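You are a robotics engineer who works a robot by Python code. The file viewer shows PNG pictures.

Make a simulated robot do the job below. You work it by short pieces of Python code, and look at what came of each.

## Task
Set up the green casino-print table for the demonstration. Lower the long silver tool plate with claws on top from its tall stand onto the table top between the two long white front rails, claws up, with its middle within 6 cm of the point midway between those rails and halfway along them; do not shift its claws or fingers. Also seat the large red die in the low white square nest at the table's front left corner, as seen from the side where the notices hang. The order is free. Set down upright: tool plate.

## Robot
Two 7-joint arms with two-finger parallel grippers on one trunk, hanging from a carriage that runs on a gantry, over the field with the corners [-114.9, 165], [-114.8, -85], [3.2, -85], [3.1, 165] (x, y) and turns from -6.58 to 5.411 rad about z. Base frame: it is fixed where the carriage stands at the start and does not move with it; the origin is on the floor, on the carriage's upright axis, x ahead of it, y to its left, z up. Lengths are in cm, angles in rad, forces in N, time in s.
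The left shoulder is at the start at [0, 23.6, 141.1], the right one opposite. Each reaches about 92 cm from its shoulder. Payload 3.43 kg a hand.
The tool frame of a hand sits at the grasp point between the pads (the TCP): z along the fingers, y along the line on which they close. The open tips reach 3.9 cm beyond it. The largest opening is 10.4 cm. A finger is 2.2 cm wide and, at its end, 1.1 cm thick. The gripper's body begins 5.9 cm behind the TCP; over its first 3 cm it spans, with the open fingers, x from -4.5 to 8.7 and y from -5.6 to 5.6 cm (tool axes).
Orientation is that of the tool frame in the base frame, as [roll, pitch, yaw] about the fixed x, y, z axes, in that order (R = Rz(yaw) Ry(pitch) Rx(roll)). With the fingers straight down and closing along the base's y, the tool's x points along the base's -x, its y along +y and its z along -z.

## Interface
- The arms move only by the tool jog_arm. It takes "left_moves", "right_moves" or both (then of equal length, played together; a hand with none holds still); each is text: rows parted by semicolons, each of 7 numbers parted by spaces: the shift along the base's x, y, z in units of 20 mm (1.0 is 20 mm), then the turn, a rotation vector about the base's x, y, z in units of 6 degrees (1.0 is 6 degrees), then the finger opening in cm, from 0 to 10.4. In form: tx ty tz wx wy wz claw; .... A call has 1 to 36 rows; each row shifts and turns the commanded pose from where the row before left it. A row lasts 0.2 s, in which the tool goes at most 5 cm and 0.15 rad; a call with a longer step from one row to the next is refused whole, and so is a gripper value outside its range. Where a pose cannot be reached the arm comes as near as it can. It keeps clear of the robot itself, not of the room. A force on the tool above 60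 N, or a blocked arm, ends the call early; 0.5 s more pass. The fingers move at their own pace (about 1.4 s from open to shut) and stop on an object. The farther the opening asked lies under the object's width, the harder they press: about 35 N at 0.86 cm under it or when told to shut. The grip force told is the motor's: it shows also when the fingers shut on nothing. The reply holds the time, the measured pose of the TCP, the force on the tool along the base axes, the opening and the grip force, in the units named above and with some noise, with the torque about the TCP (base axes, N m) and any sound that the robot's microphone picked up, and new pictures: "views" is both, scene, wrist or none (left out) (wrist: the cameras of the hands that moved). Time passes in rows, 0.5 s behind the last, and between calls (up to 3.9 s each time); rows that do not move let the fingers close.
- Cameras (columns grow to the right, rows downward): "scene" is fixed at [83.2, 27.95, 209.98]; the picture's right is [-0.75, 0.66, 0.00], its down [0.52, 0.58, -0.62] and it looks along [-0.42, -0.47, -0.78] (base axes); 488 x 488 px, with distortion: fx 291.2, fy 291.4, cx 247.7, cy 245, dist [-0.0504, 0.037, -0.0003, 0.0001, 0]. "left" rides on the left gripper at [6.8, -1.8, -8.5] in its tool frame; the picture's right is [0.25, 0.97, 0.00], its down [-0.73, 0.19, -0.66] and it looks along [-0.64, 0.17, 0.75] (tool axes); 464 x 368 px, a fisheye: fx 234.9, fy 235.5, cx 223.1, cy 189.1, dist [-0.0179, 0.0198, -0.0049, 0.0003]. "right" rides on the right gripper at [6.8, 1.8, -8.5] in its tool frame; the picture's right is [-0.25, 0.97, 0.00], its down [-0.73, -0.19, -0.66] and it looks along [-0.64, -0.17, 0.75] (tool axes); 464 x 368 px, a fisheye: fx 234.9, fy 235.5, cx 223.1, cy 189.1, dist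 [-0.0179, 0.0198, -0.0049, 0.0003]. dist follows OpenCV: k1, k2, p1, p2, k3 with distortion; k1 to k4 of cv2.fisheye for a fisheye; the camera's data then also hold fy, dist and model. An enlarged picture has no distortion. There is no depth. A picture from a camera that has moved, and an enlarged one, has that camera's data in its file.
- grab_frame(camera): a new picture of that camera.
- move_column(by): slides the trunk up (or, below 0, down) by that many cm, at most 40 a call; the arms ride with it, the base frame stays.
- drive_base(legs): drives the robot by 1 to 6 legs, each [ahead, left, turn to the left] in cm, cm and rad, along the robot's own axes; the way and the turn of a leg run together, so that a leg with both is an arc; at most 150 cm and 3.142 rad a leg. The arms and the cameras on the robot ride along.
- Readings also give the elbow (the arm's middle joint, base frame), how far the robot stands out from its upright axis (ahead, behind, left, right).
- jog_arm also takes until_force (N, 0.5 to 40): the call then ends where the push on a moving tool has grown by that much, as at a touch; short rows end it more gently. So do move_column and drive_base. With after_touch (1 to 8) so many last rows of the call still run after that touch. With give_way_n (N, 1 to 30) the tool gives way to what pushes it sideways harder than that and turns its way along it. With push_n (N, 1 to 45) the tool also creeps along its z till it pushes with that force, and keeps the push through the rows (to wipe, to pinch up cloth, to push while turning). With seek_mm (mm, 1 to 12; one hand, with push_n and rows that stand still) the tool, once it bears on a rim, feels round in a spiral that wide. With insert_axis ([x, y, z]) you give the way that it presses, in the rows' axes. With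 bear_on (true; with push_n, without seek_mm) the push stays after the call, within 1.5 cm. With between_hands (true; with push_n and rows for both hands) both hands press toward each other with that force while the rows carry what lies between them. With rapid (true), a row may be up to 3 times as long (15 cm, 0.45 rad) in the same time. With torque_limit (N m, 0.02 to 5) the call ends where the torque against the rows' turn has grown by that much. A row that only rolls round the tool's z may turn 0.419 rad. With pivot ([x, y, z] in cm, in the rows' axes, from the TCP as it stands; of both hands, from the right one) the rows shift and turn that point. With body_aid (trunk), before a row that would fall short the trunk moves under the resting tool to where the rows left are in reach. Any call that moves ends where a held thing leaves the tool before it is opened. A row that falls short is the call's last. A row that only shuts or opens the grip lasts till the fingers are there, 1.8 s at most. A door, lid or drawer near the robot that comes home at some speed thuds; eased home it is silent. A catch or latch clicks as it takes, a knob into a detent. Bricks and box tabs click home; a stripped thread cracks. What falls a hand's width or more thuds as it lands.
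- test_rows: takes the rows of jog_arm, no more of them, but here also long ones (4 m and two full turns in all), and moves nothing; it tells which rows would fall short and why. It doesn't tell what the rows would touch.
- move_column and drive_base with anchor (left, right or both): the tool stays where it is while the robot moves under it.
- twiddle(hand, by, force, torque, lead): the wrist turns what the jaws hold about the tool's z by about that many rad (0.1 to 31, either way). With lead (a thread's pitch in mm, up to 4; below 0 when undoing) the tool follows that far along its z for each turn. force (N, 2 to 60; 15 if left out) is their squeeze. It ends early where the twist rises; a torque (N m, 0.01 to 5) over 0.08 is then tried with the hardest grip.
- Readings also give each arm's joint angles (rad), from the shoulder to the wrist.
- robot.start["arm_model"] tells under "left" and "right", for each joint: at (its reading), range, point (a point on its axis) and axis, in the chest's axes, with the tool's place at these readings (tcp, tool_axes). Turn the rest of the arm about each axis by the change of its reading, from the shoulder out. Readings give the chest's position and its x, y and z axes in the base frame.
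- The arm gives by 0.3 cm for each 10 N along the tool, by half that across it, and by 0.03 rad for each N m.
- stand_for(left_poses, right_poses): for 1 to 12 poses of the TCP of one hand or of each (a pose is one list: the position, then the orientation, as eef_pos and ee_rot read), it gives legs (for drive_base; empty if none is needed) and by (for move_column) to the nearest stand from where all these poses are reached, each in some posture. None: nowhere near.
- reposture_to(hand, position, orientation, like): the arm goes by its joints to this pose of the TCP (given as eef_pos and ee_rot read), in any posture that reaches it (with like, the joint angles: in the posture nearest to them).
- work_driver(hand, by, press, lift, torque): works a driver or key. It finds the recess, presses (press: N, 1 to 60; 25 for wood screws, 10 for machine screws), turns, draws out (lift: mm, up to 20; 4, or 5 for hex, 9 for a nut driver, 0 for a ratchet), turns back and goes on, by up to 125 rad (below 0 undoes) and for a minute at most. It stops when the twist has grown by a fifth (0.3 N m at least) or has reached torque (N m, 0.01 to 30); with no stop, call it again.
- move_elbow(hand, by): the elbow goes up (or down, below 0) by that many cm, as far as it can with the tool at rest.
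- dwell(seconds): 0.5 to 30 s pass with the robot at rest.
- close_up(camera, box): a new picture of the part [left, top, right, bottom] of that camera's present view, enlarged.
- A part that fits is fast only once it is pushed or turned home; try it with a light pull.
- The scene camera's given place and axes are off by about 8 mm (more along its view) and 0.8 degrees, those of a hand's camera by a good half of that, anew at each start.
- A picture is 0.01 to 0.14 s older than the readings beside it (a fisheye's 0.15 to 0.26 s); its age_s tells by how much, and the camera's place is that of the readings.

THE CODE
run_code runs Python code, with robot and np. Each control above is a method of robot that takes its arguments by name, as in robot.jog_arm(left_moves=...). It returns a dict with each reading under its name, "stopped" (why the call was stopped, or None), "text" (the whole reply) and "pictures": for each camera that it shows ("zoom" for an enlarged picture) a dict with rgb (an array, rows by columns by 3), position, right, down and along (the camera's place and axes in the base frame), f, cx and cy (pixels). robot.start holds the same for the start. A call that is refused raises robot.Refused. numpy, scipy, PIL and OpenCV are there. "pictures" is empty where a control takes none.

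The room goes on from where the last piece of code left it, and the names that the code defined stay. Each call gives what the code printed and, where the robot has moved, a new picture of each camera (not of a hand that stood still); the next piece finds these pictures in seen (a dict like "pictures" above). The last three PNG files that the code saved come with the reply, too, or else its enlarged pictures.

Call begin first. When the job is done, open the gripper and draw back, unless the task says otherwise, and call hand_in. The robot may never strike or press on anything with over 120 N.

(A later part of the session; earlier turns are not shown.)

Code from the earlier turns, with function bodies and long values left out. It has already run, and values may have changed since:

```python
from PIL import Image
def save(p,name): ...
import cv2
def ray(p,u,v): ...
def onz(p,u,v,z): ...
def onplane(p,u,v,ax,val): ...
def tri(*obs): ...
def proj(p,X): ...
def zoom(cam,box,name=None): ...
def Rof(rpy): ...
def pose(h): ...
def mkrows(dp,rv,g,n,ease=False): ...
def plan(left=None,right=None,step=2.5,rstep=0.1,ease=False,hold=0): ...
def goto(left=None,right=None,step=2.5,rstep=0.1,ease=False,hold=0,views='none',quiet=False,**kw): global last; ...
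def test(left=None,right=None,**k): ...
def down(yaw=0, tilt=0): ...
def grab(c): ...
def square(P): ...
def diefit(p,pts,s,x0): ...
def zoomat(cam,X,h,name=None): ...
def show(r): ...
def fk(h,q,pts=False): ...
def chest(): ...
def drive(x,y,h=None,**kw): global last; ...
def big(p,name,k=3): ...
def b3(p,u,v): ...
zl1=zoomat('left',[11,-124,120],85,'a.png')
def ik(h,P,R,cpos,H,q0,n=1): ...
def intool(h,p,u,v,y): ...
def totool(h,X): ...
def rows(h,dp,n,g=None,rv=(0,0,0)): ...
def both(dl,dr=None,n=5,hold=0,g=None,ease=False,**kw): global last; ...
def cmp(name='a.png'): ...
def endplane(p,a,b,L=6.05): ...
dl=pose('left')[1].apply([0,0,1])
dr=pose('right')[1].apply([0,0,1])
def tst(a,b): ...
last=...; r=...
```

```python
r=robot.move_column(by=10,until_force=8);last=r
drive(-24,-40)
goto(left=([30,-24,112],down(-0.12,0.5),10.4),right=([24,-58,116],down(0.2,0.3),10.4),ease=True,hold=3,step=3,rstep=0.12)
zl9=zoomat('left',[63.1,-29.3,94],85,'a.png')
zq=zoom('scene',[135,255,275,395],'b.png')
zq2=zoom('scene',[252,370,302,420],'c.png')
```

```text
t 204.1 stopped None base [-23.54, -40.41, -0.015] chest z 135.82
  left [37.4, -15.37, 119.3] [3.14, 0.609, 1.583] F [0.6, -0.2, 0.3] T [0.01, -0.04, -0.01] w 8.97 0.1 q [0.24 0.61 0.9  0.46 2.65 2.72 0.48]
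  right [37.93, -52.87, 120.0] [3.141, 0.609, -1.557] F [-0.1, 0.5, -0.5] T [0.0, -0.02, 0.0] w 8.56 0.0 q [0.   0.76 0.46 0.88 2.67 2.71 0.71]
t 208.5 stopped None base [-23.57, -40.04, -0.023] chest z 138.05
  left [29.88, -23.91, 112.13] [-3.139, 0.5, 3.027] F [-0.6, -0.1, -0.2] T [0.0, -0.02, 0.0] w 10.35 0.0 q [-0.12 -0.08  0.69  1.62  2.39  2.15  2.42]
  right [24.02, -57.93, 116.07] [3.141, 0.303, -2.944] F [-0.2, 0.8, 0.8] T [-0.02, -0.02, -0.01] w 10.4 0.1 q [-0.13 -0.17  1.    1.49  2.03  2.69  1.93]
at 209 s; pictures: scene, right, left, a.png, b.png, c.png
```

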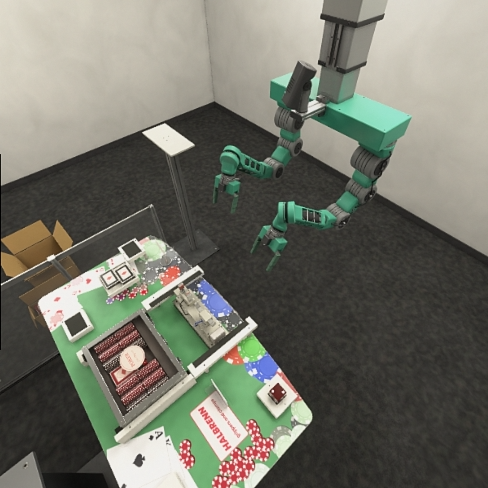

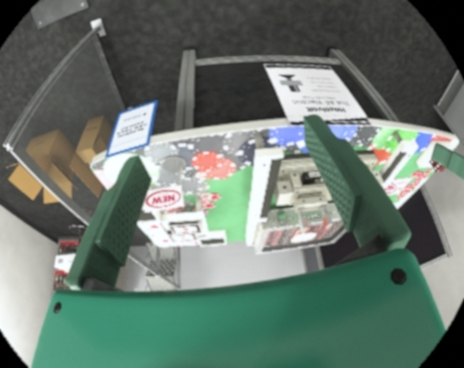

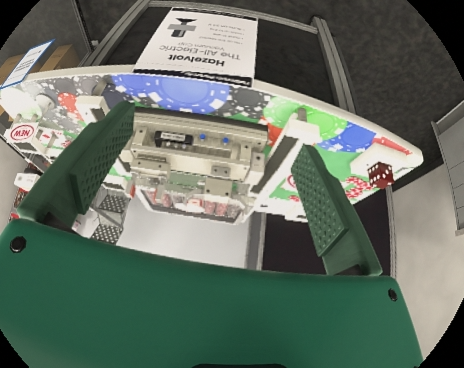

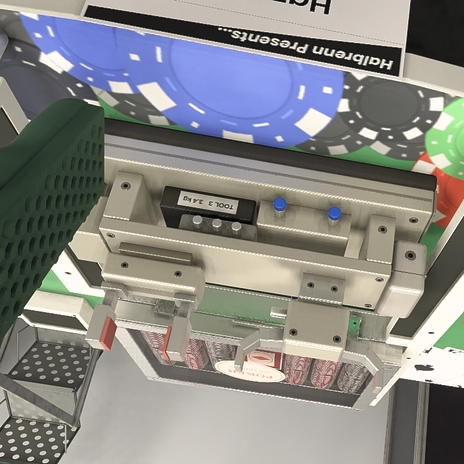

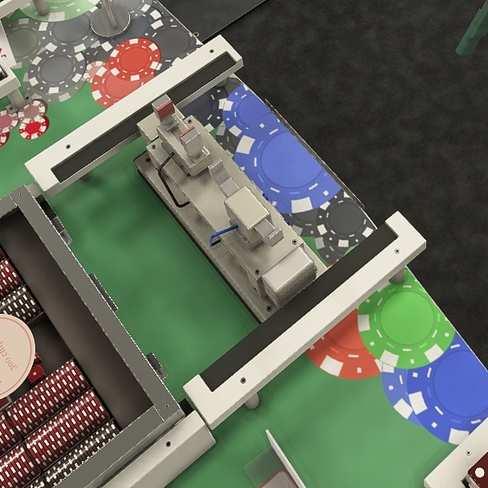

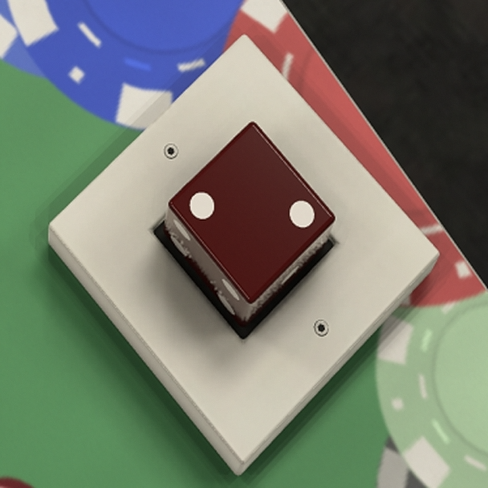

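```python
A=[onplane(zl1,*uv,1,-126.2) for uv in [(206,360),(351,380),(76,341),(139,349)]]
B=[onplane(zl9,*uv,0,63.1) for uv in [(239,369),(378,395),(102,349),(172,359)]]
for nm,P in (('stand',A),('table',B)): print(nm,np.array(P),'claw',np.linalg.norm(P[0]-P[1]).round(2),'fingers',np.linalg.norm(P[2]-P[3]).round(2))
print('base front edge',onz(zl9,437,176,86.1),onz(zl9,106,119,86.1))
rail=np.array([onz(zq,*uv,94.2) for uv in [(398,210),(184,386),(45,190),(241,57)]]);print(rail,rail.mean(0))
scr=np.array([onz(zq,*uv,89.8) for uv in [(295,242),(263,309),(149,157)]]);print(scr,(scr[0]+scr[2])/2)
```

```text
stand [[   9.3  -126.2   130.44]
 [  21.12 -126.2   130.42]
 [  -1.42 -126.2   130.36]
 [   3.77 -126.2   130.3 ]] claw 11.81 fingers 5.19
table [[ 63.1  -28.61 104.69]
 [ 63.1  -16.96 105.14]
 [ 63.1  -39.7  104.72]
 [ 63.1  -34.08 104.69]] claw 11.65 fingers 5.62
base front edge [ 58.43 -14.37  86.1 ] [ 58.46 -43.06  86.1 ]
[[ 46.99 -11.84  94.2 ]
 [ 78.7  -12.02  94.2 ]
 [ 78.38 -43.34  94.2 ]
 [ 48.11 -43.14  94.2 ]] [ 63.05 -27.59  94.2 ]
[[ 58.21 -18.76  89.8 ]
 [ 66.35 -14.64  89.8 ]
 [ 65.42 -41.09  89.8 ]] [ 61.81 -29.92  89.8 ]
at 209 s; pictures: none, as the robot has not moved
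```

```python
zf=zoomat('left',[63.1,-36.8,102],28)
def rect(p,ax,val,c0,sgn,W=14,H=12,z0=0,k=40):
    us,vs=np.meshgrid(np.arange(W*k),np.arange(H*k));X=np.zeros(us.shape+(3,))
    X[...,ax]=val;X[...,1-ax]=c0+sgn*(us/k-W/2);X[...,2]=z0+H-vs/k
    D=X-p['position'];a=D@p['along'];mx=p['cx']+p['f']*(D@p['right'])/a;my=p['cy']+p['f']*(D@p['down'])/a
    return cv2.remap(p['rgb'],mx.astype('f'),my.astype('f'),cv2.INTER_CUBIC)
a=rect(zl1,1,-125.6,1.2,-1,z0=121.0);b=rect(zf,0,62.4,-36.9,-1,z0=95.2)
Image.fromarray(np.vstack([a,b])).save('a.png')
```

```text
at 209 s; pictures: a.png
```

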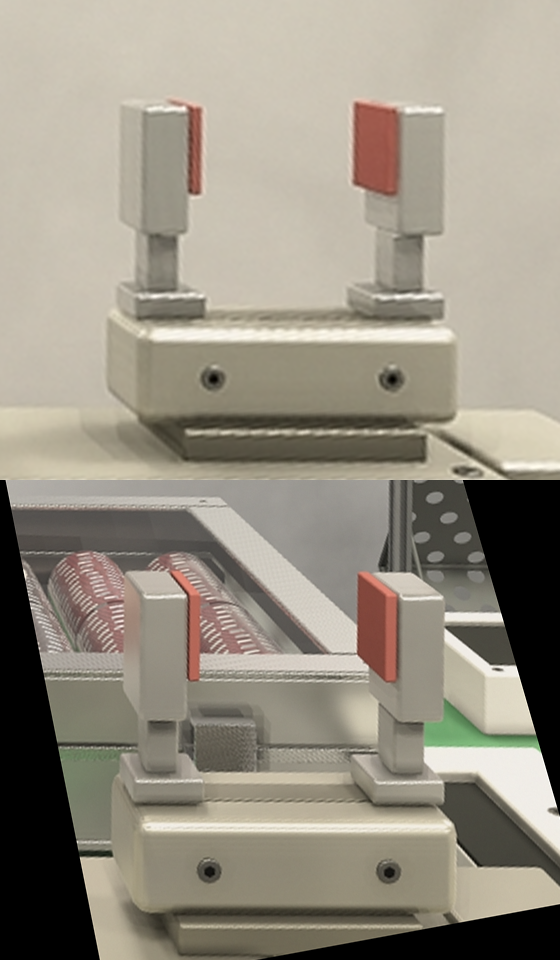

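Request:
hand_in()

```text
Handed in.
```

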